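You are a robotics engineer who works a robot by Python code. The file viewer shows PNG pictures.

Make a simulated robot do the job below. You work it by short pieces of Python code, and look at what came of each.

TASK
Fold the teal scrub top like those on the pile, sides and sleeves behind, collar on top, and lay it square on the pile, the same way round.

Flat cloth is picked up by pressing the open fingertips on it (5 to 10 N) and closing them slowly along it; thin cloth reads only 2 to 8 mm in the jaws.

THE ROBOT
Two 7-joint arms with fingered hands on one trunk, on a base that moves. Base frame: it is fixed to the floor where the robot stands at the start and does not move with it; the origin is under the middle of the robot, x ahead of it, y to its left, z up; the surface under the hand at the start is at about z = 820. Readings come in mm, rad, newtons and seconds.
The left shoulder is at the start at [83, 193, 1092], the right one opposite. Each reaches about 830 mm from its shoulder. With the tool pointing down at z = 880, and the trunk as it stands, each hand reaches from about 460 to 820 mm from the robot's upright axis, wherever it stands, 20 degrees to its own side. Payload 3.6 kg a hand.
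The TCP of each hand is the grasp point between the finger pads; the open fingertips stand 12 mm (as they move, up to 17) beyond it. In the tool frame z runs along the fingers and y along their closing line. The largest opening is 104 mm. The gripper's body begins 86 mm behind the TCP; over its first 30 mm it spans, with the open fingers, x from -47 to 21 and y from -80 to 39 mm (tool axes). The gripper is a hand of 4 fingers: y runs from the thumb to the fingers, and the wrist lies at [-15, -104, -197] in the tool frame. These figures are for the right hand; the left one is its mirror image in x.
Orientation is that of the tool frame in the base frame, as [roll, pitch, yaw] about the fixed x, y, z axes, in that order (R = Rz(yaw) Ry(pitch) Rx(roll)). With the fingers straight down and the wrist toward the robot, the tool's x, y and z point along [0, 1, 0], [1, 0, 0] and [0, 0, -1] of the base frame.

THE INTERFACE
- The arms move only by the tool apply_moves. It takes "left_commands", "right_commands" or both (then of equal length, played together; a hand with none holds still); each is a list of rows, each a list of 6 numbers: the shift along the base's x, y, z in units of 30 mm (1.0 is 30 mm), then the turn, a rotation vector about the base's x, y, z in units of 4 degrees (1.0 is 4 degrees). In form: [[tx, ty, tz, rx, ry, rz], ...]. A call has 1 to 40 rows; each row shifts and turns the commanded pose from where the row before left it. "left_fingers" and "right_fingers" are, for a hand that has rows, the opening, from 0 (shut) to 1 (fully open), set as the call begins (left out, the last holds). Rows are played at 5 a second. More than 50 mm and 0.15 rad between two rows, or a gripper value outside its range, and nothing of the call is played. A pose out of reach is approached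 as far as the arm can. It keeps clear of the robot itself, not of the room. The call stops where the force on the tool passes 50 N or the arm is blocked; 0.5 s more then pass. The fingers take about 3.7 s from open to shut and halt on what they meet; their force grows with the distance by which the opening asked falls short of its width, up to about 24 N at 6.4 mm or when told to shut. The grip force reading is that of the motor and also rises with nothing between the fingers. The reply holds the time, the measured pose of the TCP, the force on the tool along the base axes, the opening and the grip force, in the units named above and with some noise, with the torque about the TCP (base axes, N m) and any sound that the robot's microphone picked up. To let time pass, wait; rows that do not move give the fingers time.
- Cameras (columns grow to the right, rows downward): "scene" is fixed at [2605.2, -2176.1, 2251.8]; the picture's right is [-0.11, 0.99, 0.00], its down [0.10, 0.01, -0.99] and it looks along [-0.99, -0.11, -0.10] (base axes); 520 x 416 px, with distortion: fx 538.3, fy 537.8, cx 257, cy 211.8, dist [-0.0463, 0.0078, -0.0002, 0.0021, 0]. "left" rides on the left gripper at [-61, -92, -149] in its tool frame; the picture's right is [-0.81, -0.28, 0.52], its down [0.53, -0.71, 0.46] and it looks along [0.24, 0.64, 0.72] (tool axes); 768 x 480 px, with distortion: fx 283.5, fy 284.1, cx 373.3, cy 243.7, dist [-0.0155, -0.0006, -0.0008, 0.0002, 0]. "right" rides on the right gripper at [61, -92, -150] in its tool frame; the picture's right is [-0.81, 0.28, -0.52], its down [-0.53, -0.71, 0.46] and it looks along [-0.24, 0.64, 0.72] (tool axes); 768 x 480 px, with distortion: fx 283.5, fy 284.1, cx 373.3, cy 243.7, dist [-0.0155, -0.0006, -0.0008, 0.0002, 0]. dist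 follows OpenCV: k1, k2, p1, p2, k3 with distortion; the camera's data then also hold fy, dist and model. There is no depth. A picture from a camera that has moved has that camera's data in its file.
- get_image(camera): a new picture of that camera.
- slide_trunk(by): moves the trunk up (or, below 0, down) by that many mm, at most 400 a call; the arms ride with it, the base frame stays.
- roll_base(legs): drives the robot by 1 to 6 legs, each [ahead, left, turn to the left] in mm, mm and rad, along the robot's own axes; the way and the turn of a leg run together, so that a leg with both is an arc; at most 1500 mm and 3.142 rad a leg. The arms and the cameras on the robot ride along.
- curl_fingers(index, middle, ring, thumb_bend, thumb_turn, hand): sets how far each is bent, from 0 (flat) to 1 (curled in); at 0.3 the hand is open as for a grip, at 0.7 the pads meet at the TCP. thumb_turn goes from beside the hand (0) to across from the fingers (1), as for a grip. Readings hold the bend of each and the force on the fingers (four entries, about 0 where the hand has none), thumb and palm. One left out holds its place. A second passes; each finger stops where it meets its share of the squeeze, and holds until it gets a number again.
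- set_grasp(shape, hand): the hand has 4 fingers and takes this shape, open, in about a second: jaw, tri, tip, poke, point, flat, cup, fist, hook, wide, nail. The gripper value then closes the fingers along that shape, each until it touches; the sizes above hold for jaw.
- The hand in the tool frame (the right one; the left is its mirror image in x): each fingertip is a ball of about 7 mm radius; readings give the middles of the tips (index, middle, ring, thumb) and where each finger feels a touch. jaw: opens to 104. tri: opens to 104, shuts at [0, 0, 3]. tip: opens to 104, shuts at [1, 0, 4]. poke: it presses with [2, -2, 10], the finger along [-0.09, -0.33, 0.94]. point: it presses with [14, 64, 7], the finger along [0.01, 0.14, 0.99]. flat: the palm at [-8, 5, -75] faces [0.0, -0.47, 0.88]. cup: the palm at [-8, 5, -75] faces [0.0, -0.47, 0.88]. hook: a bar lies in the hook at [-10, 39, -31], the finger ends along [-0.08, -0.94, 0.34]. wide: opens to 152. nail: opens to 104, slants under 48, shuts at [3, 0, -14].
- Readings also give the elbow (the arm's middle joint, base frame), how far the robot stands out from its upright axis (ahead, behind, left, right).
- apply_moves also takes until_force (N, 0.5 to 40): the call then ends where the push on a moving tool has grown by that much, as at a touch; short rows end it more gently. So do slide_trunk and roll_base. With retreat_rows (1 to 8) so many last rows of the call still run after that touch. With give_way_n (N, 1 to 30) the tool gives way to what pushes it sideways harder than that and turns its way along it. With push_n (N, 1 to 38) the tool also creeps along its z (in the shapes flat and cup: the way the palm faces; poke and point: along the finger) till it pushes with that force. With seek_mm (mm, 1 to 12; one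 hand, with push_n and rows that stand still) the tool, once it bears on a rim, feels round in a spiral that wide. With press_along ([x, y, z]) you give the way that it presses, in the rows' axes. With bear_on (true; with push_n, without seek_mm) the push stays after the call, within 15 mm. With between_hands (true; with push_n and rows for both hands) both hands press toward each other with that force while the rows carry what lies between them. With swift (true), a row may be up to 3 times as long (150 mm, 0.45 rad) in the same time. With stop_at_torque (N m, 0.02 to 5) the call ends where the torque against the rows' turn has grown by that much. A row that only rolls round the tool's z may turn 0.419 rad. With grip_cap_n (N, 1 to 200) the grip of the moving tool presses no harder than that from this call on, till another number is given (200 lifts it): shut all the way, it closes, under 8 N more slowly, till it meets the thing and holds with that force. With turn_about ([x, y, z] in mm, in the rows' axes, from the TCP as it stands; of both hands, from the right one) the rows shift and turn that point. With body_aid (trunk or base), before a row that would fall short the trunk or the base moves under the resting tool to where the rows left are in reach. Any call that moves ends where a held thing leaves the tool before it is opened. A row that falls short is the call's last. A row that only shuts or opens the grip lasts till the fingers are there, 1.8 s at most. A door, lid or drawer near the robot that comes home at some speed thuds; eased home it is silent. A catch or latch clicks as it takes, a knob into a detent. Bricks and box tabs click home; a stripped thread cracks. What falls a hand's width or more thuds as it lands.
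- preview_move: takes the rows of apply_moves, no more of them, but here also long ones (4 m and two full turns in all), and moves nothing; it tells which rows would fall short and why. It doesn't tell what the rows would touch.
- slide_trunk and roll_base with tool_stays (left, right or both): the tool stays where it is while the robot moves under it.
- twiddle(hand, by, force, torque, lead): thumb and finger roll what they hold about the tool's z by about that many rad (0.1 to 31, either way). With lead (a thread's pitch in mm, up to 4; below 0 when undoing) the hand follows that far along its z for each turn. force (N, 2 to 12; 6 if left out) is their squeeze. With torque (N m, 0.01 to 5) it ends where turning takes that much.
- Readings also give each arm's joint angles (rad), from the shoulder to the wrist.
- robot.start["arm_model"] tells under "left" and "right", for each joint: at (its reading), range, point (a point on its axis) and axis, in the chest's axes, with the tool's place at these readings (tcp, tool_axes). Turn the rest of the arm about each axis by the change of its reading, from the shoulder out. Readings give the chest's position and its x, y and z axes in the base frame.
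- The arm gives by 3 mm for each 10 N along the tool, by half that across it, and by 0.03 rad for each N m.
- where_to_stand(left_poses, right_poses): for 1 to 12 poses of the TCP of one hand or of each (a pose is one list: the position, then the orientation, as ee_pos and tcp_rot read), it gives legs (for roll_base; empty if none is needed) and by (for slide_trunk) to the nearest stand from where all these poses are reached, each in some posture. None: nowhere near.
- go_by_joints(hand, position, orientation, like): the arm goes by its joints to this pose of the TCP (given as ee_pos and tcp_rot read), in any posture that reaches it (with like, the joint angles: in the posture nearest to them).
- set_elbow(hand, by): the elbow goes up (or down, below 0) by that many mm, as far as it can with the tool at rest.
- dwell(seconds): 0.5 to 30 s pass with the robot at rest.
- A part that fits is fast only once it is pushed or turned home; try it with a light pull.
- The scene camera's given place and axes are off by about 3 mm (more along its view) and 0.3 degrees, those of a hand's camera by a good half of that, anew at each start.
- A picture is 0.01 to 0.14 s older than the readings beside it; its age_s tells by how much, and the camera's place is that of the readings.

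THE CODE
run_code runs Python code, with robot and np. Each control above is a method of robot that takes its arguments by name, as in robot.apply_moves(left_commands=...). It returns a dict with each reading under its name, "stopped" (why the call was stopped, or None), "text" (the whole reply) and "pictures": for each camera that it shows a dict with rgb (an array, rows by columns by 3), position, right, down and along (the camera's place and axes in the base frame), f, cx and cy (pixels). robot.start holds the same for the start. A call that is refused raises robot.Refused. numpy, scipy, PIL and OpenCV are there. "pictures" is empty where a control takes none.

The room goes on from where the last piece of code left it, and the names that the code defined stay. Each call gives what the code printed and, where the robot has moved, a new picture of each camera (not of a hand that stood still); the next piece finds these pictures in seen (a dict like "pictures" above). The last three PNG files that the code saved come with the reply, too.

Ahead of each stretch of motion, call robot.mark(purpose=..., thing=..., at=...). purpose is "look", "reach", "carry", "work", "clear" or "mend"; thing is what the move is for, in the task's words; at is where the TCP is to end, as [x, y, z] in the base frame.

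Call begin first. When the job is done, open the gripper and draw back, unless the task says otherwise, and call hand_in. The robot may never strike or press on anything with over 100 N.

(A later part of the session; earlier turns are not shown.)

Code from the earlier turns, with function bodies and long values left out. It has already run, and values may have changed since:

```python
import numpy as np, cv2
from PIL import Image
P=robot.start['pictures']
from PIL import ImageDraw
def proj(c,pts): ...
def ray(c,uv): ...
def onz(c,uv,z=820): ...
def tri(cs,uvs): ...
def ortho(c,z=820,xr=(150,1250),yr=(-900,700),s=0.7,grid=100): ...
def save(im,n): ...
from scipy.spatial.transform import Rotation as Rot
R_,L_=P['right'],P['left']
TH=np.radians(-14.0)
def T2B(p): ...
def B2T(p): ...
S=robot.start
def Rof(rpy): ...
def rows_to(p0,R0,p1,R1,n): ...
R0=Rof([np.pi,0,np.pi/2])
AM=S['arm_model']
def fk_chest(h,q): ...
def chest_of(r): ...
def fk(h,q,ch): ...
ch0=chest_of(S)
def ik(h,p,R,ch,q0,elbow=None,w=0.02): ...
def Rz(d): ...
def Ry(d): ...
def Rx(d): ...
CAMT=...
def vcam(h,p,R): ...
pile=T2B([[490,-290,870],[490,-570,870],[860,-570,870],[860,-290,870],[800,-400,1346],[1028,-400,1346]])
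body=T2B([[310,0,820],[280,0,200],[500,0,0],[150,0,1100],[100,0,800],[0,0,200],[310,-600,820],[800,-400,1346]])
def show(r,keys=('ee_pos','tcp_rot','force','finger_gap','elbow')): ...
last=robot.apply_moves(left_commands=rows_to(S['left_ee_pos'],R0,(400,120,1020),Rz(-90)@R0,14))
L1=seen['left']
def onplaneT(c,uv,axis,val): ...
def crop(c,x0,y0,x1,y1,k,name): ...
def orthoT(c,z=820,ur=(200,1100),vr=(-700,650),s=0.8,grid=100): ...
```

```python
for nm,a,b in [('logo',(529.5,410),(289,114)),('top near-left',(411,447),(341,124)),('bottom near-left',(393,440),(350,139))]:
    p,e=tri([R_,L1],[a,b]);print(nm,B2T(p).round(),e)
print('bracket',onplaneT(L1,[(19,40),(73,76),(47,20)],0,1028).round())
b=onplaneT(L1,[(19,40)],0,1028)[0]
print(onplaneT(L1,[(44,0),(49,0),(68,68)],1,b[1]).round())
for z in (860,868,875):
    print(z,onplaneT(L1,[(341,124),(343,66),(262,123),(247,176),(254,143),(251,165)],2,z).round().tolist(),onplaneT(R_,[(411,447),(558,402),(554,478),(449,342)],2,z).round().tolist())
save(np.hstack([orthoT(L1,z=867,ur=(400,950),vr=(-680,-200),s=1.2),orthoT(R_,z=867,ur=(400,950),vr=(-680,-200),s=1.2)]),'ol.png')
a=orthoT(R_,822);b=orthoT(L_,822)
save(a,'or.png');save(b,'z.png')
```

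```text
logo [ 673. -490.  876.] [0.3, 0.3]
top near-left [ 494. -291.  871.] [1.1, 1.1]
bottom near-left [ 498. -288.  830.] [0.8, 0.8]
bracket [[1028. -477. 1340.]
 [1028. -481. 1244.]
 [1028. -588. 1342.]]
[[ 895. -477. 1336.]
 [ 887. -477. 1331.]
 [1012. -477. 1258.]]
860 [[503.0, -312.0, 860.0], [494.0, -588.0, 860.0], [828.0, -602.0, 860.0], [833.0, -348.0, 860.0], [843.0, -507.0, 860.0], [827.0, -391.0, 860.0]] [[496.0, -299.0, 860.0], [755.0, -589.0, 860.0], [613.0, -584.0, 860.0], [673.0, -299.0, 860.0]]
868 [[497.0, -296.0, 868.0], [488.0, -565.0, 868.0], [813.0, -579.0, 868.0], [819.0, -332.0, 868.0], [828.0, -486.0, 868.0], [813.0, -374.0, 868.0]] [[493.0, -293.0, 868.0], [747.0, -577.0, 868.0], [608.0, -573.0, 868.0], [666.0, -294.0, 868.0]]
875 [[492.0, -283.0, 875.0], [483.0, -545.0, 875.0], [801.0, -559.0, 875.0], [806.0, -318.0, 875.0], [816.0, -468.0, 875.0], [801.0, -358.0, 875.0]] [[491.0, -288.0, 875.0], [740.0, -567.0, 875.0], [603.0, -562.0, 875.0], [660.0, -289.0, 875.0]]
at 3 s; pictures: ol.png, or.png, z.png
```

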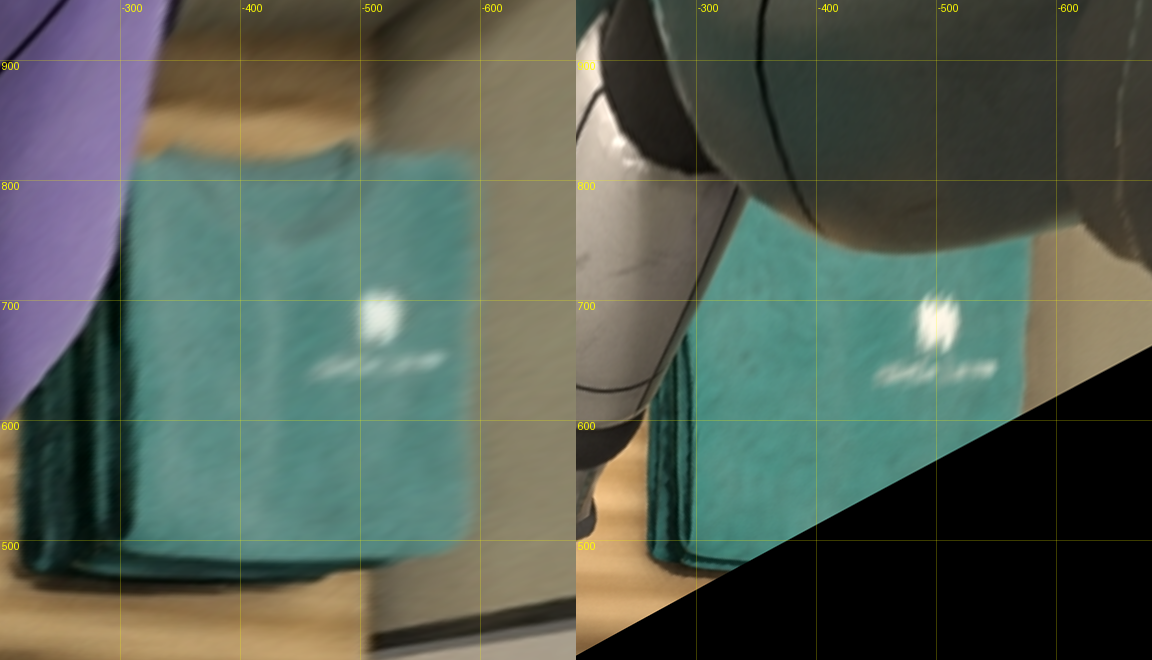

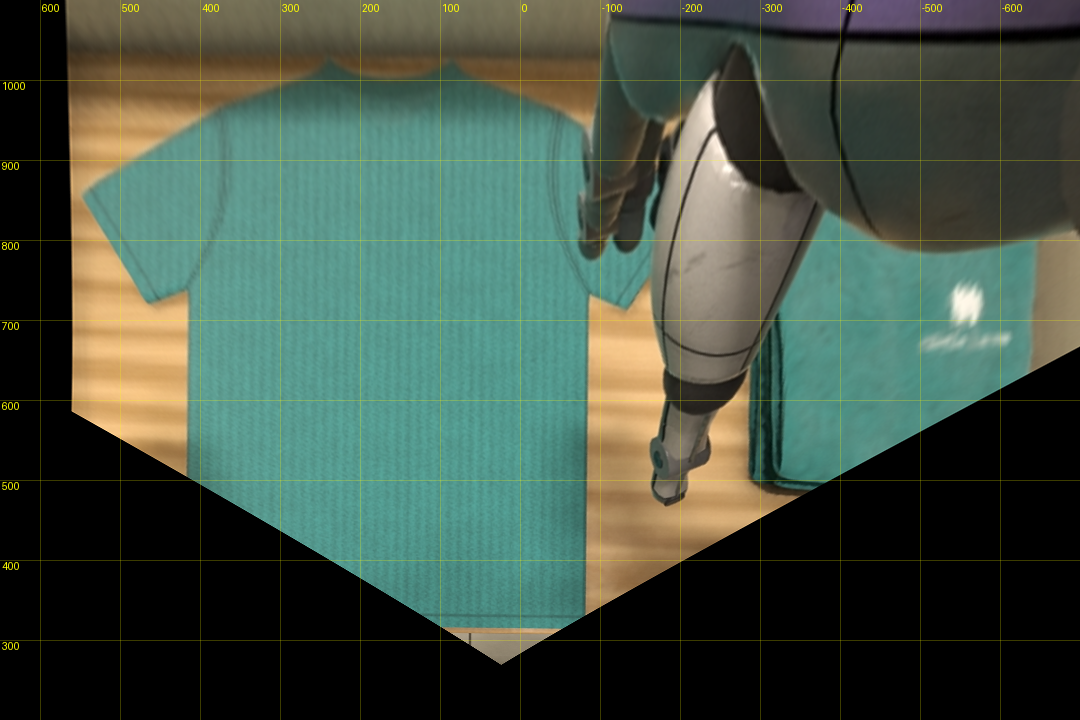

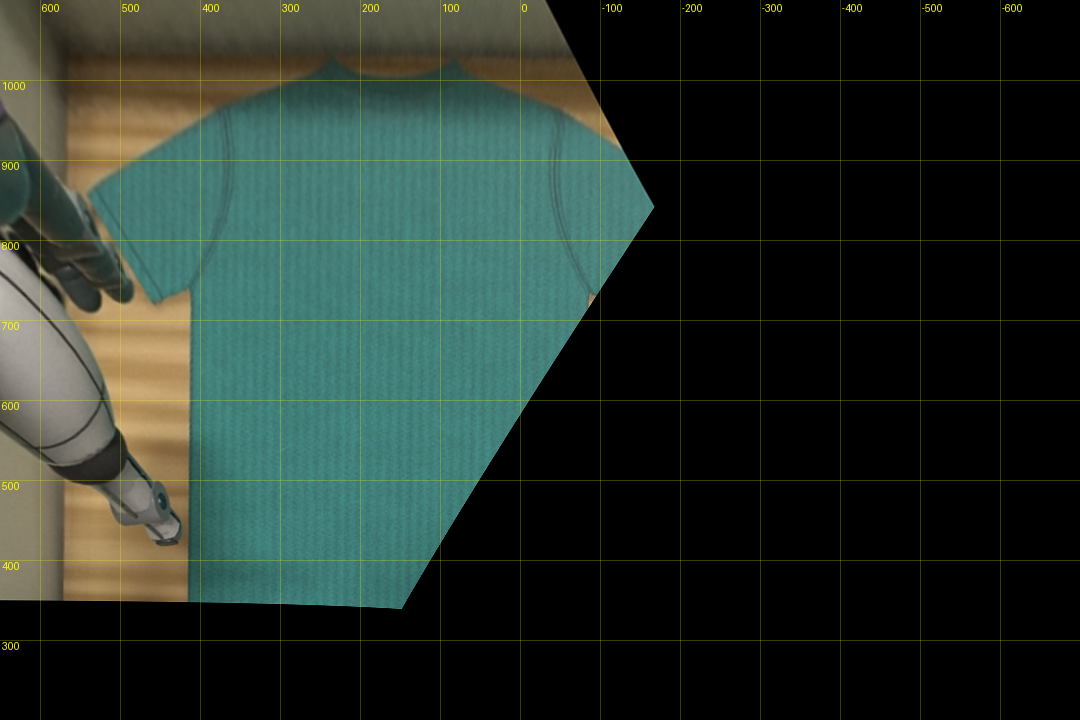

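```python
def axes_at(h,q):
    m=AM[h];R=np.eye(3);out=[]
    for i in range(7):
        a=np.array(m['axis'][i]);a=a/np.linalg.norm(a);out.append(R@a)
        R=R@Rot.from_rotvec(a*(q[i]-m['at'][i])).as_matrix()
    return np.array(out)
for h in('left','right'):
    p,R,pts=fk_chest(h,np.zeros(7));print(h);print(np.c_[pts.round(1),axes_at(h,np.zeros(7)).round(3)]);print(p.round(1));print(R.round(3))
import os;print(os.cpu_count())
try:
    import numba;print('numba')
except Exception as e: print(e)
import time
```

```text
left
[[  20.   124.6    0.     0.    -1.     0. ]
 [  20.   192.6    0.     1.     0.    -0. ]
 [  20.   192.6  -93.6    0.    -0.     1. ]
 [  49.1  192.6 -312.    -0.    -1.    -0. ]
 [  19.9  192.6 -404.2    0.    -0.     1. ]
 [  19.9  192.6 -600.1   -0.    -1.    -0. ]
 [  20.   192.6 -655.     0.    -0.     1. ]]
[ -15.3  177.7 -820.4]
[[-0.     0.799 -0.602]
 [ 1.     0.    -0.   ]
 [ 0.    -0.602 -0.799]]
right
[[  20.  -124.6    0.     0.    -1.     0. ]
 [  20.  -192.6    0.    -1.     0.    -0. ]
 [  20.  -192.6  -93.6    0.     0.    -1. ]
 [  49.2 -192.5 -312.     0.    -1.    -0. ]
 [  20.  -192.6 -404.3    0.     0.    -1. ]
 [  20.  -192.6 -600.1   -0.    -1.    -0. ]
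 [  20.  -192.6 -655.     0.    -0.    -1. ]]
[ -15.2 -177.6 -820.5]
[[ 0.     0.799 -0.602]
 [ 1.    -0.    -0.   ]
 [-0.    -0.602 -0.799]]
2
No module named 'numba'
at 3 s; pictures: none, as the robot has not moved
```

```python
RT0={h:fk_chest(h,np.zeros(7))[1] for h in AM}
RG=np.array(AM['left']['range'])
SX={'left':1,'right':-1}
WT={'left':np.array([15,-104.5,-197.2]),'right':np.array([-15,-104.5,-197.2])}
E0=np.array([29.1,0,-312.]);F0=np.array([-29.1,0,-288.1])
PSI=np.radians(np.arange(-180,180,5.))
def Rny(a): c,s=np.cos(a),np.sin(a);return np.array([[c,0,-s],[0,1,0],[s,0,c]])
_q4=np.linspace(0.2,2.7,500);_d=np.array([np.linalg.norm(E0+Rny(a)@F0) for a in _q4])
def aik(h,p,R,ch,mg=0.06,psi=PSI):
    """all postures over the swivel; p,R,ch in one frame. returns q,elbow,wrist,shoulder"""
    sx=SX[h];c,C=ch
    sh=np.array([20,192.6*sx,0.]);W=p+R@WT[h]
    w=C.T@(W-c)-sh;d=np.linalg.norm(w);SH=C@sh+c
    if d>_d[0] or d<_d[-1]: return np.zeros((0,7)),np.zeros((0,3)),W,SH
    q4=np.interp(-d,-_d,_q4);R4=Rny(q4);w0=E0+R4@F0;a0=w0/d;a0/=np.linalg.norm(a0);y0=np.array([0,1.,0]);B0=np.c_[a0,y0,np.cross(a0,y0)]
    a=w/d;dn=C.T@np.array([0,0,-1.]);n1=dn-a*(a@dn);n1/=np.linalg.norm(n1);n2=np.cross(a,n1)
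    Y=np.cos(psi)[:,None]*n1+np.sin(psi)[:,None]*n2
    B=np.stack([np.tile(a,(len(psi),1)),Y,np.cross(a,Y)],-1);Rs=B@B0.T
    el=(Rs@E0+sh)@C.T+c
    A1=np.arctan2(Rs[:,0,2],Rs[:,2,2]);A2=np.arcsin(np.clip(-Rs[:,1,2],-1,1));A3=np.arctan2(Rs[:,1,0],Rs[:,1,1])
    Rw=np.swapaxes(Rs@R4,1,2)@(C.T@R@RT0[h].T)
    b2=np.arccos(np.clip(Rw[:,2,2],-1,1));b1=np.arctan2(Rw[:,1,2],Rw[:,0,2]);b3=np.arctan2(Rw[:,2,1],-Rw[:,2,0])
    wr=lambda x:(x+np.pi)%(2*np.pi)-np.pi
    Q=[];E=[]
    for s1,s2,s3 in((A1,A2,A3),(A1+np.pi,np.pi-A2,A3+np.pi)):
        for t1,t2,t3 in((b1,b2,b3),(b1+np.pi,-b2,b3+np.pi)):
            Q.append(wr(np.c_[-s1,sx*s2,sx*s3,np.full(len(psi),q4),sx*t1,-t2,sx*t3]));E.append(el)
    Q=np.vstack(Q);E=np.vstack(E)
    ok=((Q>RG[:,0]+mg)&(Q<RG[:,1]-mg)).all(1)
    return Q[ok],E[ok],W,SH
for h in AM:
    Q,E,W,SH=aik(h,np.array(last[h+'_ee_pos']),Rof(last[h+'_tcp_rot']),chest_of(last))
    i=np.argmin(np.abs(Q-last[h+'_joint angles']).sum(1));print(Q[i].round(2),last[h+'_joint angles'],E[i].round(),last[h+'_elbow'],len(Q))
# from here on all in table axes
def chT(u,v,hd,x=66.3,z=1103.,tilt=33.1):
    Z=Rz(hd);return np.array([u,v,0])+Z@np.array([x,0,z]),Z@Ry(tilt)
def Rt(yaw,lean=0,fw=0):   # yaw 0: wrist toward -u; lean>0: fingers point to +v
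    return Rx(lean)@Ry(-fw)@Rz(yaw)@R0
def segd(p1,q1,p2,q2):
    t=np.linspace(0,1,9)[:,None];A=p1+(q1-p1)*t;d=q2-p2
    s=np.clip((A-p2)@d/(d@d+1e-9),0,1);return np.linalg.norm(A-(p2+s[:,None]*d),axis=1).min()
def caps(h,p,R,el,W,SH):
    sx=SX[h]
    return [(SH,el,60),(el,W,50),(W,p+R@np.array([13*sx,-25,-100]),48),(p+R@np.array([13*sx,-10,-90]),p+R@np.array([10*sx,10,-30]),42),(p+R@np.array(CAMT[h]['p']),W,25)]
def torso(ch):
    c,C=ch;return [(c+C@np.array([10,50*s,-20]),c+C@np.array([10,30*s,-300]),95) for s in(1,-1)]+[(c+C@np.array([20,0,120]),c+C@np.array([30,0,220]),100)]
def clr(A,B): return min(segd(a[0],a[1],b[0],b[1])-a[2]-b[2] for a in A for b in B)
def wallclr(E): return np.minimum(570-E[...,1],E[...,1]+612)-72
```

```text
[ 1.92  0.95 -0.84  2.08  1.99 -1.51 -0.38] [1.958, 0.965, -0.892, 2.077, 2.005, -1.487, -0.393] [ 282.  433. 1066.] [279.0, 436.0, 1074.0] 50
[ 2.52  1.09 -1.28  2.25 -1.63  1.69 -2.01] [2.503, 1.089, -1.253, 2.246, -1.637, 1.7, -2.009] [ 236. -457. 1162.] [238.0, -456.0, 1160.0] 42
at 3 s; pictures: none, as the robot has not moved
```

```python
import itertools
def best_arm(h,p,R,ch,dmax=590,wall=15):
    Q,E,W,SH=aik(h,np.array(p,float),R,ch,mg=0.10)
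    if len(Q)==0 or np.linalg.norm(W-SH)>dmax: return None
    sx=SX[h];out=ch[1][:,1]*sx
    ok=(wallclr(E)>wall)&(E[:,2]>920)&(Q[:,5]*sx<0)
    if not ok.any(): return None
    Q=Q[ok];E=E[ok]
    i=np.argmax((E-SH)@out+0.1*E[:,2])
    return dict(q=Q[i],el=E[i],W=W,SH=SH,caps=caps(h,np.array(p,float),R,E[i],W,SH),n=int(ok.sum()),d=np.linalg.norm(W-SH))
def hand_opts(h,keys,yaws,ch):
    res=[]
    T=torso(ch)
    for y in yaws:
        L=[]
        for k in keys:
            a=best_arm(h,k,Rt(y),ch)
            if a is None or wallclr(a['W'])<-10 or clr(a['caps'][1:],T)<5: break
            L.append(a)
        else: res.append((y,L))
    return res
def search(far,near,bases,yf,yn,**kw):
    out=[]
    for b in bases:
        ch=chT(*b,**kw)
        for hf,hn in(('left','right'),('right','left')):
            A=hand_opts(hf,far,yf,ch)
            if not A: continue
            B=hand_opts(hn,near,yn,ch)
            for (ya,La),(yb,Lb) in itertools.product(A,B):
                c=min(clr(a['caps'],b_['caps']) for a,b_ in zip(La,Lb))
                out.append((round(c),b,hf,ya,yb,round(max(a['d'] for a in La)),min(a['n'] for a in La),min(a['n'] for a in Lb),round(min(wallclr(a['el']) for a in La+Lb))))
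    return sorted(out,reverse=True)
t=time.time()
farR=[(810,-170,832),(810,29,980),(810,228,840)];nearR=[(365,-70,832),(365,29,910),(365,128,840)]
bases=list(itertools.product((50,100,150),(-100,0,100),(-30,-15,0,15,30)))
o=search(farR,nearR,bases,(-90,-60,0,60,90),(-90,-60,0,60,90))
for x in o[:40]:print(x)
print(time.time()-t)
farL=[(810,495,832),(810,299,980),(810,103,840)];nearL=[(365,400,832),(365,299,910),(365,198,840)]
bases=list(itertools.product((50,100,150,190),(0,100,200,280),(-30,-15,0,15,30,45)))
o2=search(farL,nearL,bases,(0,30,60,90),(-90,-60,0,60,90))
print()
for x in o2[:40]:print(x)
```

```text
(90, (100, 0, 30), 'right', 60, -90, 566, 17, 16, 19)
(90, (100, 0, 30), 'right', 0, -90, 556, 23, 16, 19)
(37, (50, 0, -30), 'left', 0, 60, 566, 38, 10, 99)
0.3112986087799072

(25, (100, 100, 0), 'left', 30, 90, 579, 26, 9, 15)
(12, (100, 200, -15), 'left', 30, 90, 571, 22, 7, 25)
at 3 s; pictures: none, as the robot has not moved
```

```python
t=time.time()
bases=list(itertools.product((25,50,75,100,125,150),(-150,-100,-50,0,50,100),(-45,-30,-20,-10,0,10,20,30,45)))
o=search(farR,nearR,bases,(-90,-60,-30,0,30,60,90),(-90,-60,60,90))
for x in [x for x in o if x[2]=='left'][:25]:print(x)
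for x in [x for x in o if x[2]=='right'][:15]:print(x)
bases=list(itertools.product((50,75,100,125,150,190),(0,50,100,150,200,250,280),(-30,-20,-10,0,10,20,30,45)))
o2=search(farL,nearL,bases,(0,15,30,60,90),(-90,-60,60,75,90,105))
print()
for x in o2[:40]:print(x)
print(time.time()-t)
```

```text
(126, (75, 100, -30), 'left', -30, 90, 589, 40, 6, 66)
(112, (100, 50, -20), 'left', 0, 90, 587, 29, 1, 86)
(112, (100, 50, -20), 'left', -30, 90, 576, 32, 1, 80)
(109, (25, 100, -45), 'left', -30, 90, 584, 56, 12, 121)
(108, (50, 50, -30), 'left', -30, 90, 584, 49, 5, 121)
(101, (125, 100, -30), 'left', 0, 90, 564, 28, 5, 49)
(101, (125, 100, -30), 'left', -30, 90, 549, 32, 5, 40)
(101, (125, 100, -30), 'left', -60, 90, 566, 35, 5, 53)
(96, (50, 100, -45), 'left', 0, 90, 572, 54, 14, 108)
(96, (50, 100, -45), 'left', -30, 90, 562, 57, 14, 103)
(95, (75, 100, -30), 'left', -30, 60, 589, 40, 1, 66)
(94, (50, 100, -45), 'left', -60, 90, 585, 56, 14, 129)
(92, (75, 0, -20), 'left', 0, 90, 579, 32, 2, 92)
(92, (75, 0, -20), 'left', -30, 90, 573, 34, 2, 92)
(89, (25, 0, -30), 'left', 0, 90, 587, 56, 2, 120)
(88, (75, -50, -10), 'left', 0, 90, 590, 29, 4, 135)
(84, (25, 0, -30), 'left', -30, 90, 585, 56, 2, 120)
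(82, (75, -50, -10), 'left', -30, 90, 587, 32, 4, 135)
(81, (75, 100, -45), 'left', 0, 90, 552, 44, 15, 95)
(81, (75, 100, -45), 'left', -30, 90, 541, 54, 15, 88)
(81, (75, 100, -45), 'left', -60, 90, 563, 48, 15, 108)
(67, (100, 100, -45), 'left', 30, 90, 572, 31, 15, 106)
(67, (100, 100, -45), 'left', 0, 90, 532, 34, 15, 83)
(67, (100, 100, -45), 'left', -30, 90, 520, 39, 15, 75)
(67, (100, 100, -45), 'left', -60, 90, 541, 43, 15, 95)
(148, (100, -150, 45), 'right', 30, -90, 585, 20, 16, 108)
(147, (125, -100, 30), 'right', 30, -90, 585, 21, 16, 82)
(143, (100, -150, 45), 'right', 30, -60, 585, 20, 17, 108)
(141, (125, -150, 45), 'right', 60, -90, 578, 22, 16, 106)
(141, (125, -150, 45), 'right', 30, -90, 567, 20, 16, 96)
(141, (125, -150, 45), 'right', 0, -90, 588, 24, 16, 118)
(139, (125, -150, 45), 'right', 60, -60, 578, 22, 17, 106)
(139, (125, -150, 45), 'right', 30, -60, 567, 20, 17, 96)
(139, (125, -150, 45), 'right', 0, -60, 588, 24, 17, 118)
(137, (150, -150, 45), 'right', 60, -90, 559, 6, 17, 93)
(137, (150, -150, 45), 'right', 30, -90, 549, 19, 17, 85)
(137, (150, -150, 45), 'right', 0, -90, 572, 21, 17, 109)
(123, (75, -100, 45), 'right', 30, -90, 572, 39, 16, 121)
(123, (75, -100, 45), 'right', 0, -90, 588, 37, 16, 121)
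(122, (100, -50, 30), 'right', 30, -90, 572, 22, 17, 49)

(69, (75, 280, -30), 'left', 30, 105, 583, 21, 12, 15)
(53, (75, 280, -30), 'left', 30, 75, 583, 21, 3, 15)
(47, (50, 250, -30), 'left', 15, 75, 567, 27, 2, 19)
(46, (75, 280, -30), 'left', 15, 105, 562, 19, 12, 18)
(46, (75, 150, -10), 'left', 15, 90, 569, 31, 4, 23)
(46, (50, 250, -30), 'left', 30, 75, 586, 27, 2, 21)
(45, (50, 200, -20), 'left', 15, 75, 577, 32, 5, 15)
(44, (100, 280, -20), 'left', 15, 105, 577, 9, 6, 21)
(44, (75, 150, -10), 'left', 30, 90, 586, 30, 4, 19)
(41, (100, 280, -30), 'left', 15, 105, 541, 8, 11, 17)
(41, (50, 280, -30), 'left', 15, 105, 582, 24, 11, 16)
(40, (50, 280, -30), 'left', 15, 90, 582, 24, 1, 16)
(36, (75, 280, -30), 'left', 15, 75, 562, 19, 3, 18)
(36, (75, 200, -20), 'left', 15, 75, 555, 25, 4, 17)
(34, (75, 250, -20), 'left', 15, 105, 580, 23, 15, 16)
(34, (75, 250, -30), 'left', 30, 75, 566, 25, 5, 15)
(34, (75, 250, -30), 'left', 15, 75, 545, 23, 5, 17)
(34, (75, 200, -20), 'left', 30, 75, 574, 25, 4, 20)
(33, (125, 280, -30), 'left', 30, 105, 543, 5, 4, 18)
(32, (100, 280, -30), 'left', 30, 105, 563, 8, 11, 20)
(32, (100, 250, -20), 'left', 15, 105, 560, 10, 2, 18)
(32, (75, 150, -10), 'left', 15, 75, 569, 31, 6, 23)
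(31, (100, 100, 0), 'left', 15, 90, 563, 28, 9, 17)
(30, (75, 150, -10), 'left', 30, 75, 586, 30, 6, 19)
(28, (100, 250, -20), 'left', 30, 105, 580, 13, 2, 19)
(27, (75, 250, -20), 'left', 15, 75, 580, 23, 10, 16)
(25, (100, 100, 0), 'left', 30, 90, 579, 26, 9, 15)
(25, (50, 280, -30), 'left', 15, 60, 582, 24, 11, 16)
(19, (75, 100, 0), 'left', 15, 90, 586, 28, 9, 34)
(12, (150, 50, 10), 'left', 15, 105, 559, 28, 5, 22)
(8, (150, 50, 10), 'left', 30, 105, 555, 26, 5, 29)
(8, (75, 100, 0), 'left', 15, 75, 586, 28, 9, 34)
(2, (125, 50, 10), 'left', 15, 105, 582, 27, 5, 53)
(-3, (125, 50, 10), 'left', 30, 105, 579, 25, 5, 59)
(-17, (190, 0, 20), 'left', 15, 105, 576, 27, 3, 68)
(-20, (190, 0, 20), 'left', 30, 105, 570, 25, 3, 71)
(-32, (100, 150, -10), 'left', 30, 90, 564, 26, 5, 22)
(-35, (100, 150, -10), 'left', 15, 90, 546, 27, 5, 22)
(-52, (125, 280, -30), 'left', 15, 105, 521, 4, 4, 135)
5.570829391479492
at 3 s; pictures: none, as the robot has not moved
```

```python
def hand_opts2(h,keys,yaws,ch,anysign=False):
    res=[];T=torso(ch)
    for y in yaws:
        L=[]
        for k in keys:
            a=best_arm(h,k[:3],Rt(y,k[3]),ch)
            if a is None or wallclr(a['W'])<-10 or clr(a['caps'][1:],T)<5: break
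            L.append(a)
        else: res.append((y,L))
    return res
def search2(far,near,bases,yf,yn,**kw):
    out=[]
    for b in bases:
        ch=chT(*b,**kw)
        for hf,hn in(('left','right'),('right','left')):
            A=hand_opts2(hf,far,yf,ch)
            if not A: continue
            B=hand_opts2(hn,near,yn,ch)
            for (ya,La),(yb,Lb) in itertools.product(A,B):
                c=min(clr(a['caps'],b_['caps']) for a,b_ in zip(La,Lb))
                out.append((round(c),b,hf,ya,yb,round(max(a['d'] for a in La)),min(a['n'] for a in La),min(a['n'] for a in Lb),round(min(wallclr(a['el']) for a in La+Lb))))
    return sorted(out,reverse=True)
bases=list(itertools.product((50,100,150),(-300,-250,-200,-150,-100,-50,0,50,100,200,280),(-75,-60,-45,-30,-15,0,15,30)))
for leans in((-30,-30,-30),(-45,-50,-60)):
    lay=[(-575,1150,leans[0]),(-450,1020,leans[1]),(-300,890,leans[2])]
    o=search2([(773,)+k for k in lay],[(533,)+k for k in lay],bases,(-90,-60),(-90,-60,-45,-30,60,90))
    print('lay',leans,len(o))
    for x in o[:14]:print(x)
for U in (773,650):
    pk=[(39,835,0),(39,950,0)]
    o=search2([(U,)+k for k in pk],[(U-240,)+k for k in pk],bases,(-90,-60),(-90,-60,-45,-30))
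    print('pick',U,len(o))
    for x in o[:14]:print(x)
```

```text
lay (-30, -30, -30) 6
(103, (150, 0, -60), 'left', -60, -30, 588, 42, 9, 110)
(93, (150, 0, -60), 'left', -60, -45, 588, 42, 3, 119)
(59, (150, -50, -60), 'left', -60, -30, 554, 38, 1, 78)
(59, (150, -50, -60), 'left', -90, -30, 588, 32, 1, 78)
(11, (150, -250, 0), 'right', -60, -90, 573, 1, 16, 61)
(-76, (150, -100, -15), 'right', -60, -90, 568, 10, 12, 83)
lay (-45, -50, -60) 2
(94, (150, -50, -45), 'left', -60, 60, 568, 20, 1, 53)
(83, (150, -100, -30), 'left', -60, 90, 585, 18, 2, 15)
pick 773 424
(158, (150, 280, -30), 'left', -90, -30, 541, 29, 10, 113)
(152, (150, 280, -30), 'left', -90, -45, 541, 29, 9, 113)
(152, (150, 280, -45), 'left', -90, -30, 496, 36, 13, 99)
(147, (150, 280, -45), 'left', -90, -45, 496, 36, 11, 99)
(142, (100, 280, -45), 'left', -90, -30, 541, 51, 16, 130)
(137, (150, 200, -15), 'left', -90, -30, 557, 30, 7, 143)
(134, (100, 280, -45), 'left', -90, -45, 541, 51, 14, 130)
(130, (150, 200, -30), 'left', -90, -30, 507, 27, 9, 117)
(128, (100, 280, -30), 'left', -90, -30, 585, 54, 12, 163)
(126, (150, 200, -15), 'left', -90, -45, 557, 30, 5, 143)
(126, (150, 200, -30), 'left', -90, -45, 507, 27, 7, 117)
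(123, (150, 280, -30), 'left', -90, -60, 541, 29, 7, 113)
(123, (150, 280, -45), 'left', -90, -60, 496, 36, 9, 99)
(120, (150, 200, -30), 'left', -90, -60, 507, 27, 6, 117)
pick 650 252
(158, (50, 280, -30), 'left', -90, -30, 521, 24, 10, 99)
(152, (50, 280, -30), 'left', -90, -45, 521, 24, 7, 99)
(151, (50, 280, -45), 'left', -90, -30, 475, 28, 12, 89)
(147, (50, 280, -45), 'left', -90, -45, 475, 28, 9, 89)
(132, (100, -100, 30), 'right', -90, -45, 524, 4, 17, 115)
(131, (100, -50, 30), 'right', -90, -60, 490, 4, 18, 93)
(127, (100, -100, 30), 'right', -90, -60, 524, 4, 17, 114)
(123, (50, 280, -30), 'left', -90, -60, 521, 24, 6, 99)
(123, (50, 280, -45), 'left', -90, -60, 475, 28, 8, 89)
(120, (100, -150, 30), 'right', -90, -45, 560, 2, 19, 144)
(119, (150, -200, 30), 'right', -90, -60, 569, 1, 21, 178)
(118, (50, 280, -15), 'left', -90, -60, 574, 27, 4, 132)
(117, (50, -50, 30), 'right', -90, -45, 528, 3, 19, 109)
(114, (100, -150, 30), 'right', -90, -60, 560, 2, 19, 146)
at 3 s; pictures: none, as the robot has not moved
```

```python
def margin(h,p,R,ch):
    Q,E,W,SH=aik(h,np.array(p,float),R,ch,mg=0.0)
    ok=(Q[:,5]*SX[h]<0)&(wallclr(E)>10)&(E[:,2]>920) if len(Q) else []
    if not np.any(ok): return -1,None,None,np.linalg.norm(W-SH)
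    Q=Q[ok];E=E[ok];m=np.minimum(Q-RG[:,0],RG[:,1]-Q).min(1);i=np.argmax(m)
    return m[i],Q[i],E[i],np.linalg.norm(W-SH)
res=[]
for b in itertools.product((25,50,75,100),(0,40,80,120,160),(-45,-37,-30,-22)):
    ch=chT(*b)
    for yn in (60,75,90):
        mf=[margin('left',k[:3],Rt(-30,k[3]),ch) for k in[(810,-168,835,0),(810,29,1000,-15),(810,220,850,-35)]]
        mn=[margin('right',k,Rt(yn),ch) for k in[(365,-50,835),(365,29,900),(365,90,840)]]
        if max(x[3] for x in mf)<585 and min(x[0] for x in mf+mn)>0:
            res.append((round(min(x[0] for x in mn),2),round(min(x[0] for x in mf),2),b,yn,round(max(x[3] for x in mf)),mn[0][1].round(2).tolist(),mn[2][1].round(2).tolist()))
for x in sorted(res,reverse=True)[:25]:print(x)
```

```text
(np.float64(0.48), np.float64(0.79), (75, 160, -45), 90, 573, [2.26, 0.37, -1.89, 1.86, -0.93, 0.92, 1.97], [2.06, 0.09, -1.68, 1.94, -1.33, 0.94, 2.52])
(np.float64(0.45), np.float64(0.86), (100, 160, -45), 90, 553, [2.34, 0.4, -1.99, 1.97, -0.88, 0.84, 1.95], [2.34, 0.07, -1.91, 2.05, -1.12, 0.63, 2.46])
(np.float64(0.41), np.float64(0.77), (75, 120, -37), 90, 575, [2.42, 0.41, -2.08, 2.03, -0.87, 0.68, 2.05], [2.47, 0.01, -2.02, 2.03, -1.03, 0.45, 2.52])
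(np.float64(0.37), np.float64(0.92), (75, 120, -45), 90, 550, [2.33, 0.26, -1.96, 1.91, -0.9, 0.8, 2.03], [2.06, -0.02, -1.68, 1.93, -1.39, 0.91, 2.63])
(np.float64(0.35), np.float64(0.83), (100, 120, -45), 90, 530, [2.41, 0.29, -2.04, 2.01, -0.85, 0.7, 2.01], [2.27, -0.03, -1.84, 2.03, -1.28, 0.67, 2.65])
(np.float64(0.35), np.float64(0.79), (75, 160, -45), 75, 573, [2.34, 0.41, -1.99, 1.98, -1.0, 0.7, 2.24], [2.6, -0.05, -2.11, 2.06, -0.93, 0.27, 2.58])
(np.float64(0.34), np.float64(0.81), (50, 120, -45), 90, 571, [1.98, 0.27, -1.58, 1.8, -1.23, 1.14, 2.2], [1.93, -0.06, -1.57, 1.82, -1.45, 1.07, 2.58])
(np.float64(0.34), np.float64(0.72), (100, 160, -37), 90, 579, [2.45, 0.55, -2.13, 2.09, -0.85, 0.73, 1.95], [2.56, 0.12, -2.12, 2.16, -0.92, 0.38, 2.37])
(np.float64(0.33), np.float64(0.89), (100, 120, -37), 90, 555, [2.51, 0.42, -2.17, 2.13, -0.82, 0.59, 2.02], [2.55, -0.0, -2.07, 2.13, -1.05, 0.34, 2.58])
(np.float64(0.33), np.float64(0.74), (75, 80, -30), 90, 577, [2.51, 0.42, -2.17, 2.16, -0.92, 0.51, 2.21], [2.61, -0.06, -2.11, 2.09, -1.02, 0.26, 2.67])
(np.float64(0.32), np.float64(0.77), (50, 80, -37), 90, 575, [2.33, 0.3, -1.96, 1.95, -0.98, 0.72, 2.2], [2.33, -0.08, -1.89, 1.89, -1.19, 0.6, 2.66])
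(np.float64(0.29), np.float64(0.93), (75, 80, -37), 90, 554, [2.41, 0.31, -2.05, 2.05, -0.94, 0.62, 2.2], [2.47, -0.11, -1.98, 1.99, -1.11, 0.43, 2.67])
(np.float64(0.29), np.float64(0.89), (50, 40, -37), 60, 564, [2.61, 0.11, -2.2, 2.17, -1.89, 0.25, -2.57], [1.85, -0.11, -1.58, 2.04, -2.11, 1.14, -2.67])
(np.float64(0.29), np.float64(0.86), (100, 160, -45), 75, 553, [2.43, 0.44, -2.09, 2.07, -0.96, 0.61, 2.22], [2.68, -0.06, -2.16, 2.16, -0.92, 0.17, 2.6])
(np.float64(0.26), np.float64(0.92), (75, 80, -45), 90, 529, [2.26, 0.2, -1.88, 1.93, -1.04, 0.8, 2.22], [1.72, -0.14, -1.46, 1.89, -1.69, 1.25, 2.73])
(np.float64(0.26), np.float64(0.66), (50, 0, -30), 60, 584, [2.68, 0.06, -2.24, 2.25, -2.42, 0.28, -1.9], [1.85, -0.13, -1.59, 2.04, -2.19, 1.18, -2.52])
(np.float64(0.25), np.float64(0.88), (100, 80, -37), 90, 532, [2.56, 0.28, -2.2, 2.15, -0.77, 0.46, 2.08], [2.61, -0.15, -2.06, 2.09, -1.0, 0.26, 2.65])
(np.float64(0.25), np.float64(0.87), (75, 0, -30), 75, 562, [2.68, 0.08, -2.25, 2.25, -1.87, 0.14, -2.66], [2.06, -0.12, -1.71, 2.05, -1.97, 0.9, -2.7])
(np.float64(0.25), np.float64(0.73), (50, 40, -30), 90, 578, [2.41, 0.31, -2.05, 2.06, -1.04, 0.56, 2.38], [2.53, -0.15, -2.03, 1.93, -1.06, 0.36, 2.73])
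(np.float64(0.24), np.float64(0.93), (75, 80, -37), 60, 554, [2.64, 0.25, -2.27, 2.27, -1.86, 0.22, -2.7], [2.42, -0.07, -1.93, 2.19, -2.11, 0.6, -2.24])
(np.float64(0.24), np.float64(0.92), (75, 40, -37), 60, 542, [2.69, 0.09, -2.26, 2.27, -2.31, 0.21, -2.12], [1.77, -0.1, -1.56, 2.13, -2.18, 1.24, -2.63])
(np.float64(0.24), np.float64(0.81), (100, 80, -45), 60, 508, [2.69, 0.1, -2.27, 2.25, -1.81, 0.14, -2.74], [1.99, -0.08, -1.68, 2.19, -2.07, 1.01, -2.61])
(np.float64(0.24), np.float64(0.81), (50, 120, -45), 75, 571, [2.33, 0.27, -1.96, 1.92, -1.04, 0.66, 2.35], [2.53, -0.16, -2.02, 1.94, -1.08, 0.35, 2.76])
(np.float64(0.24), np.float64(0.73), (50, 40, -30), 60, 578, [2.7, 0.18, -2.31, 2.27, -2.33, 0.21, -2.09], [1.99, -0.0, -1.66, 2.12, -2.13, 1.04, -2.48])
(np.float64(0.23), np.float64(0.93), (50, 80, -45), 90, 551, [1.99, 0.19, -1.6, 1.82, -1.28, 1.09, 2.31], [1.93, -0.17, -1.59, 1.78, -1.5, 1.05, 2.66])
at 3 s; pictures: none, as the robot has not moved
```

```python
MT=Rz(np.degrees(TH))   # table -> base
def baseT(r):
    x,y,a=r['robot x, y, heading'];p=B2T([x,y,0.]);return np.array([p[0],p[1],np.degrees(a-TH)])
def poseT(r,h): return B2T(r[h+'_ee_pos']),MT.T@Rof(r[h+'_tcp_rot'])
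def chestT(r):
    c,C=chest_of(r);return B2T(c),MT.T@C
def rebase(p,R,bfrom,bto):
    Z=Rz(bto[2]-bfrom[2]);return Z@(np.array(p,float)-[bfrom[0],bfrom[1],0])+[bto[0],bto[1],0],Z@R
from scipy.spatial.transform import Slerp
def path_rows(poses):
    """poses: list of (p,R) in table axes, first is the present one"""
    rows=[]
    for (p0,Ra),(p1,Rb) in zip(poses[:-1],poses[1:]):
        dp=MT@(np.array(p1)-np.array(p0))/30;rv=MT@np.degrees(Rot.from_matrix(Rb@Ra.T).as_rotvec())/4
        rows.append([float(x) for x in np.r_[dp,rv]])
    return rows
def lin(a,b,n,ease=True):
    out=[];rv=Rot.from_matrix(b[1]@a[1].T).as_rotvec()
    for i in range(1,n+1):
        s=i/n
        if ease: s=0.5*s+0.5*(0.5-0.5*np.cos(np.pi*s))
        out.append((np.array(a[0])*(1-s)+np.array(b[0])*s,Rot.from_rotvec(rv*s).as_matrix()@a[1]))
    return out
def simpath(h,poses,r,ch=None):
    q=np.array(r[h+'_joint angles']);ch=ch or chestT(r);out=[]
    for p,R in poses:
        Q,E,W,SH=aik(h,np.array(p,float),R,ch,mg=0.02,psi=np.radians(np.arange(-180,180,1.)))
        if not len(Q): out.append(None);continue
        i=np.argmin(((Q-q)**2).sum(1));q=Q[i];out.append((q,E[i],W,SH))
    return out
def report(L,Rr,r,step=3,ch=None):
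    a=simpath('left',L,r,ch);b=simpath('right',Rr,r,ch)
    for i in list(range(0,len(L)-1,step))+[len(L)-1]:
        if a[i] is None or b[i] is None: print(i,'no ik',a[i] is None,b[i] is None);continue
        c=clr(caps('left',*L[i],*a[i][1:]),caps('right',*Rr[i],*b[i][1:]))
        print(i,'L el',a[i][1].round(),a[i][0].round(1),'R el',b[i][1].round(),b[i][0].round(1),'clr',round(c))
B1=np.array([70,130,-40.]);b0=baseT(last)
hl=rebase((810,-168,940),Rt(-30),B1,b0);hr=rebase((365,-50,940),Rt(90),B1,b0)
print(hl[0],hr[0])
a=poseT(last,'left');b=poseT(last,'right')
PL=[a]+lin(a,hl,22);PR=[b]+lin(b,hr,22)
report(PL,PR,last)
print(robot.preview_move(left_commands=path_rows(PL),right_commands=path_rows(PR))['text'])
```

```text
[676.85840053 421.2838377  940.        ] [319.53948258 130.98710868 940.        ]
0 L el [ 165.  491. 1074.] [ 2.   1.  -0.9  2.1  2.  -1.5 -0.4] R el [ 342. -385. 1159.] [ 2.5  1.1 -1.2  2.2 -1.6  1.7 -2. ] clr 230
3 L el [ 162.  492. 1070.] [ 1.9  1.  -0.9  2.   1.9 -1.5 -0.3] R el [ 342. -387. 1151.] [ 2.4  1.1 -1.2  2.3 -1.6  1.6 -2.1] clr 225
6 L el [ 163.  491. 1065.] [ 1.9  1.  -0.9  1.9  1.8 -1.4 -0.2] R el [ 347. -385. 1139.] [ 2.4  1.1 -1.2  2.3 -1.5  1.4 -2.4] clr 213
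9 L el [ 174.  486. 1061.] [ 1.9  0.9 -0.9  1.8  1.6 -1.4 -0.1] R el [ 362. -372. 1124.] [ 2.3  1.  -1.2  2.3 -1.5  1.3 -2.7] clr 217
12 L el [ 194.  474. 1059.] [ 1.9  0.9 -1.   1.6  1.4 -1.3  0.1] R el [ 399. -318. 1051.] [ 1.9  0.8 -0.8  2.3 -1.5  1.5 -3. ] clr 209
15 L el [ 223.  455. 1060.] [ 2.   0.8 -1.   1.4  1.2 -1.3  0.3] R el [ 406. -307. 1123.] [ 2.3  0.8 -1.4  2.2  1.9 -1.1 -0.3] clr 205
18 L el [ 255.  428. 1066.] [ 2.   0.6 -1.1  1.2  1.  -1.3  0.4] R el [ 427. -257. 1111.] [ 2.2  0.6 -1.4  2.1  2.  -1.1 -0.5] clr 194
21 L el [ 283.  396. 1076.] [ 2.   0.5 -1.1  0.9  0.9 -1.2  0.5] R el [ 437. -215. 1103.] [ 2.2  0.5 -1.4  2.   2.1 -1.2 -0.8] clr 148
22 L el [ 291.  385. 1080.] [ 2.1  0.4 -1.1  0.8  0.9 -1.2  0.5] R el [ 438. -205. 1101.] [ 2.2  0.5 -1.4  2.   2.1 -1.2 -0.8] clr 134
right hand would fall short: row 13, 14, 15, 16, 17, 18, 19, 20, 21, 22 (row 13: joint 7 at its end (1 is at the shoulder); short by 9.0 mm and 0.07 rad; another posture of the arm reaches the last pose; with body_aid the robot looks for a place from which the rows are in reach)
left fingertips at the last pose, as now bent (base frame): [[817.0, 249.0, 937.0], [815.0, 266.0, 936.0], [813.0, 283.0, 940.0], [701.0, 235.0, 938.0]]
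right fingertips at the last pose, as now bent (base frame): [[300.0, 90.0, 937.0], [312.0, 102.0, 936.0], [325.0, 113.0, 940.0], [380.0, 4.0, 938.0]]
at 3 s; pictures: scene
```

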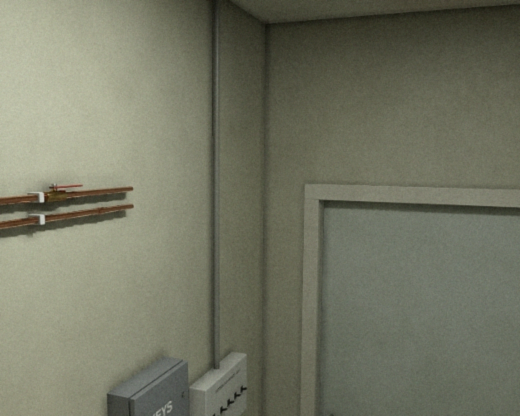

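```python
def margin(h,p,R,ch,wall=10):
    Q,E,W,SH=aik(h,np.array(p,float),R,ch,mg=0.0)
    ok=(Q[:,5]<0)&(wallclr(E)>wall)&(E[:,2]>920) if len(Q) else []
    if not np.any(ok): return -1,None,None,np.linalg.norm(W-SH)
    Q=Q[ok];E=E[ok];m=np.minimum(Q-RG[:,0],RG[:,1]-Q).min(1);i=np.argmax(m)
    return m[i],Q[i],E[i],np.linalg.norm(W-SH)
def best_arm(h,p,R,ch,dmax=590,wall=15):
    Q,E,W,SH=aik(h,np.array(p,float),R,ch,mg=0.10)
    if len(Q)==0 or np.linalg.norm(W-SH)>dmax: return None
    sx=SX[h];out=ch[1][:,1]*sx
    ok=(wallclr(E)>wall)&(E[:,2]>920)&(Q[:,5]<0)
    if not ok.any(): return None
    Q=Q[ok];E=E[ok]
    i=np.argmax((E-SH)@out+0.1*E[:,2])
    return dict(q=Q[i],el=E[i],W=W,SH=SH,caps=caps(h,np.array(p,float),R,E[i],W,SH),n=int(ok.sum()),d=np.linalg.norm(W-SH))
res=[]
for b in itertools.product((25,50,75,100),(0,40,80,120,160),(-45,-37,-30,-22,-15)):
    ch=chT(*b)
    for yn in (60,75,90):
        mf=[margin('left',k[:3],Rt(-30,k[3]),ch) for k in[(810,-168,835,0),(810,29,1000,-15),(810,220,850,-35)]]
        mn=[margin('right',k,Rt(yn),ch) for k in[(365,-50,835),(365,29,900),(365,90,840)]]
        if max(x[3] for x in mf)<585 and min(x[0] for x in mf+mn)>0:
            res.append((float(round(min(x[0] for x in mn),2)),float(round(min(x[0] for x in mf),2)),b,yn,round(max(x[3] for x in mf)),mn[0][1].round(2).tolist(),mn[2][1].round(2).tolist()))
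for x in sorted(res,reverse=True)[:16]:print(x)
bases=list(itertools.product((50,75,100,125,150),(0,50,100,150,200,250),(-30,-20,-10,0,10,20,30,45)))
o2=search(farL,nearL,bases,(0,15,30,60,90),(-90,-60,60,75,90,105))
print()
for x in o2[:20]:print(x)
bases=list(itertools.product((50,100,150),(-300,-250,-200,-150,-100,-50,0,50,100,200,280),(-75,-60,-45,-30,-15,0,15,30)))
for leans in((-30,-30,-30),(-45,-50,-60)):
    lay=[(-575,1150,leans[0]),(-450,1020,leans[1]),(-300,890,leans[2])]
    o=search2([(773,)+k for k in lay],[(533,)+k for k in lay],bases,(-90,-60),(-90,-60,-45,-30,0,30,60,90))
    print('lay',leans,len(o))
    for x in o[:14]:print(x)
```

```text
(0.49, 0.79, (75, 160, -45), 90, 573, [2.26, 0.37, -1.89, 1.86, 2.21, -0.92, -1.17], [1.92, 0.09, -1.56, 1.94, 1.7, -1.09, -0.59])
(0.45, 0.86, (100, 160, -45), 90, 553, [2.34, 0.4, -1.99, 1.97, 2.26, -0.84, -1.19], [2.34, 0.07, -1.91, 2.05, 2.02, -0.63, -0.68])
(0.44, 0.79, (75, 160, -45), 75, 573, [2.34, 0.41, -1.99, 1.98, 2.14, -0.7, -0.9], [2.34, 0.07, -1.91, 2.06, 1.76, -0.56, -0.25])
(0.43, 0.92, (75, 120, -45), 75, 550, [2.41, 0.3, -2.04, 2.02, 2.14, -0.57, -0.79], [1.92, 0.03, -1.59, 2.04, 1.42, -1.01, -0.1])
(0.43, 0.77, (75, 120, -37), 90, 575, [2.42, 0.41, -2.08, 2.03, 2.27, -0.68, -1.09], [2.27, 0.09, -1.86, 2.03, 1.84, -0.66, -0.45])
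(0.42, 0.83, (100, 120, -45), 90, 530, [2.41, 0.29, -2.04, 2.01, 2.29, -0.7, -1.13], [1.92, 0.02, -1.59, 2.03, 1.6, -1.05, -0.41])
(0.42, 0.77, (50, 80, -37), 75, 575, [2.42, 0.32, -2.05, 2.06, 1.97, -0.51, -0.54], [1.92, 0.02, -1.59, 2.01, 1.34, -1.0, 0.03])
(0.41, 0.93, (75, 80, -37), 90, 554, [2.41, 0.31, -2.05, 2.05, 2.2, -0.62, -0.94], [1.92, 0.01, -1.59, 1.99, 1.53, -1.02, -0.28])
(0.41, 0.81, (50, 120, -45), 60, 571, [2.41, 0.28, -2.04, 2.03, 1.84, -0.48, -0.31], [1.92, 0.01, -1.6, 2.04, 1.22, -1.02, 0.23])
(0.4, 0.73, (50, 40, -30), 90, 578, [2.41, 0.31, -2.05, 2.06, 2.11, -0.56, -0.76], [1.92, -0.01, -1.58, 1.93, 1.48, -1.01, -0.2])
(0.39, 0.92, (75, 120, -45), 90, 550, [2.33, 0.26, -1.96, 1.91, 2.25, -0.8, -1.11], [1.92, -0.02, -1.58, 1.93, 1.64, -1.06, -0.49])
(0.39, 0.81, (50, 120, -45), 75, 571, [2.33, 0.27, -1.96, 1.92, 2.1, -0.66, -0.79], [1.92, -0.01, -1.58, 1.94, 1.47, -1.01, -0.18])
(0.38, 0.77, (50, 80, -37), 90, 575, [2.33, 0.3, -1.96, 1.95, 2.17, -0.72, -0.94], [1.93, -0.02, -1.57, 1.89, 1.58, -1.03, -0.37])
(0.35, 0.89, (75, 40, -30), 90, 556, [2.56, 0.27, -2.19, 2.16, 2.25, -0.39, -0.85], [1.92, 0.01, -1.59, 2.03, 1.42, -1.01, -0.1])
(0.35, 0.88, (100, 80, -37), 90, 532, [2.56, 0.28, -2.2, 2.15, 2.37, -0.46, -1.06], [2.06, 0.03, -1.7, 2.09, 1.54, -0.86, -0.19])
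(0.35, 0.74, (75, 80, -30), 90, 577, [2.51, 0.42, -2.17, 2.16, 2.22, -0.51, -0.93], [2.41, 0.04, -1.96, 2.09, 1.78, -0.47, -0.23])

(58, (50, 200, -20), 'left', 15, 90, 577, 32, 4, 15)
(55, (75, 150, -10), 'left', 15, 105, 569, 31, 5, 23)
(50, (75, 200, -20), 'left', 15, 90, 555, 25, 5, 17)
(49, (75, 200, -20), 'left', 30, 90, 574, 25, 5, 20)
(48, (75, 150, -10), 'left', 30, 105, 586, 30, 5, 19)
(47, (50, 250, -30), 'left', 15, 75, 567, 27, 3, 19)
(46, (75, 150, -10), 'left', 15, 90, 569, 31, 8, 23)
(46, (50, 250, -30), 'left', 30, 75, 586, 27, 3, 21)
(45, (50, 200, -20), 'left', 15, 75, 577, 32, 5, 15)
(44, (75, 150, -10), 'left', 30, 90, 586, 30, 8, 19)
(42, (100, 100, 0), 'left', 15, 105, 563, 28, 9, 17)
(40, (125, 100, 0), 'left', 15, 105, 539, 28, 5, 18)
(38, (100, 200, -20), 'left', 30, 90, 553, 24, 4, 19)
(37, (100, 250, -30), 'left', 30, 90, 545, 12, 5, 20)
(37, (100, 250, -30), 'left', 15, 90, 524, 11, 5, 15)
(36, (75, 200, -20), 'left', 15, 75, 555, 25, 4, 17)
(34, (100, 100, 0), 'left', 30, 105, 579, 26, 9, 15)
(34, (75, 250, -20), 'left', 15, 105, 580, 23, 15, 16)
(34, (75, 250, -30), 'left', 30, 75, 566, 25, 6, 15)
(34, (75, 250, -30), 'left', 15, 75, 545, 23, 6, 17)
lay (-30, -30, -30) 14
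(107, (150, 0, -60), 'left', -60, 0, 588, 42, 21, 104)
(107, (100, -50, -60), 'left', -60, 0, 589, 48, 9, 90)
(103, (150, 0, -60), 'left', -60, -30, 588, 42, 15, 110)
(93, (150, 0, -60), 'left', -60, -45, 588, 42, 3, 119)
(93, (150, -50, -60), 'left', -60, 0, 554, 38, 18, 68)
(93, (150, -50, -60), 'left', -90, 0, 588, 32, 18, 68)
(90, (150, -100, -60), 'left', -60, 30, 523, 39, 15, 33)
(90, (150, -100, -60), 'left', -90, 30, 559, 34, 15, 33)
(59, (150, -50, -60), 'left', -60, -30, 554, 38, 1, 78)
(59, (150, -50, -60), 'left', -90, -30, 588, 32, 1, 78)
(47, (150, -100, -60), 'left', -60, 0, 523, 39, 4, 31)
(47, (150, -100, -60), 'left', -90, 0, 559, 34, 4, 31)
(11, (150, -250, 0), 'right', -60, -90, 573, 2, 16, 61)
(-76, (150, -100, -15), 'right', -60, -90, 568, 10, 12, 83)
lay (-45, -50, -60) 9
(101, (150, 0, -60), 'left', -60, 30, 557, 25, 14, 116)
(101, (150, -50, -45), 'left', -60, 30, 568, 20, 11, 37)
(94, (150, -50, -45), 'left', -60, 60, 568, 20, 13, 53)
(94, (150, -50, -45), 'left', -60, 0, 568, 20, 2, 28)
(94, (150, -100, -45), 'left', -60, 60, 535, 19, 6, 24)
(93, (150, -100, -45), 'left', -90, 60, 571, 19, 6, 24)
(88, (150, 0, -60), 'left', -60, 0, 557, 25, 11, 108)
(85, (100, -100, -45), 'left', -60, 30, 572, 26, 3, 24)
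(83, (150, -100, -30), 'left', -60, 90, 585, 18, 2, 15)
at 3 s; pictures: none, as the robot has not moved
```

```python
m,qr,el,d=margin('right',hr[0],hr[1],chestT(last));print(m,qr.round(2),el.round())
q0=np.array(last['right_joint angles'])
for s in np.linspace(0,1,11):
    p,R,pts=fk('right',q0+(qr-q0)*s,chestT(last));print(round(s,1),p.round(),pts[3].round(),pts[5].round())
robot.mark(purpose='reach',thing='right sleeve of the scrub top',at=[float(x) for x in T2B(hl[0])])
last=robot.apply_moves(left_commands=path_rows(PL),left_fingers=0.55)
show(last);print(last['left_fingertips'],last['left_bend'])
```

```text
0.5452070565786351 [ 2.38  0.46 -1.69  1.97  2.27 -1.05 -0.94] [ 431. -207. 1157.]
0.0 [ 474.  -83. 1080.] [ 342. -385. 1160.] [ 376. -123. 1277.]
0.1 [3.91e+02 1.00e+00 1.07e+03] [ 355. -370. 1163.] [ 387. -102. 1268.]
0.2 [ 312.   63. 1109.] [ 368. -354. 1164.] [ 396.  -81. 1258.]
0.3 [ 272.  108. 1183.] [ 380. -337. 1166.] [ 404.  -60. 1246.]
0.4 [ 289.  148. 1253.] [ 390. -320. 1166.] [ 411.  -39. 1233.]
0.5 [ 352.  187. 1284.] [ 400. -302. 1166.] [ 415.  -18. 1219.]
0.6 [ 426.  221. 1252.] [ 409. -284. 1166.] [ 418.    3. 1205.]
0.7 [ 472.  240. 1166.] [ 416. -265. 1164.] [ 419.   24. 1189.]
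0.8 [ 465.  231. 1059.] [ 422. -246. 1162.] [ 419.   44. 1172.]
0.9 [406. 192. 972.] [ 427. -226. 1160.] [ 417.   63. 1155.]
1.0 [320. 131. 940.] [ 431. -207. 1157.] [ 413.   82. 1137.]
t 8.2 stopped None
left T [677.4 421.2 940.9] elbT [ 292.  385. 1083.] {'tcp_rot': [-3.14, 0.0, 1.744], 'force': [0.0, 0.1, 0.1], 'finger_gap': 56.5, 'gripper_force': 0.1, 'joint angles': [2.077, 0.443, -1.161, 0.806, 0.955, -1.223, 0.504]}
right T [ 473.7  -82.9 1079.9] elbT [ 341. -385. 1160.] {'tcp_rot': [3.142, 0.0, 1.571], 'force': [-0.3, -0.1, -0.1], 'finger_gap': 103.8, 'gripper_force': 0.0, 'joint angles': [2.503, 1.089, -1.251, 2.246, -1.637, 1.7, -2.009]}
[-0.0, -1.6, -0.001] [830.0, 280.0, 370.0, 520.0] [66.3, -0.1, 1103.5] [-323.0, 213.0]
[[-5.5, 34.8, 3.8], [11.4, 35.8, 4.1], [27.1, 35.4, 0.1], [-0.1, -35.8, 2.8]] [0.48, 0.48, 0.48, 0.49, 1.0]
at 8 s; pictures: scene, left
```

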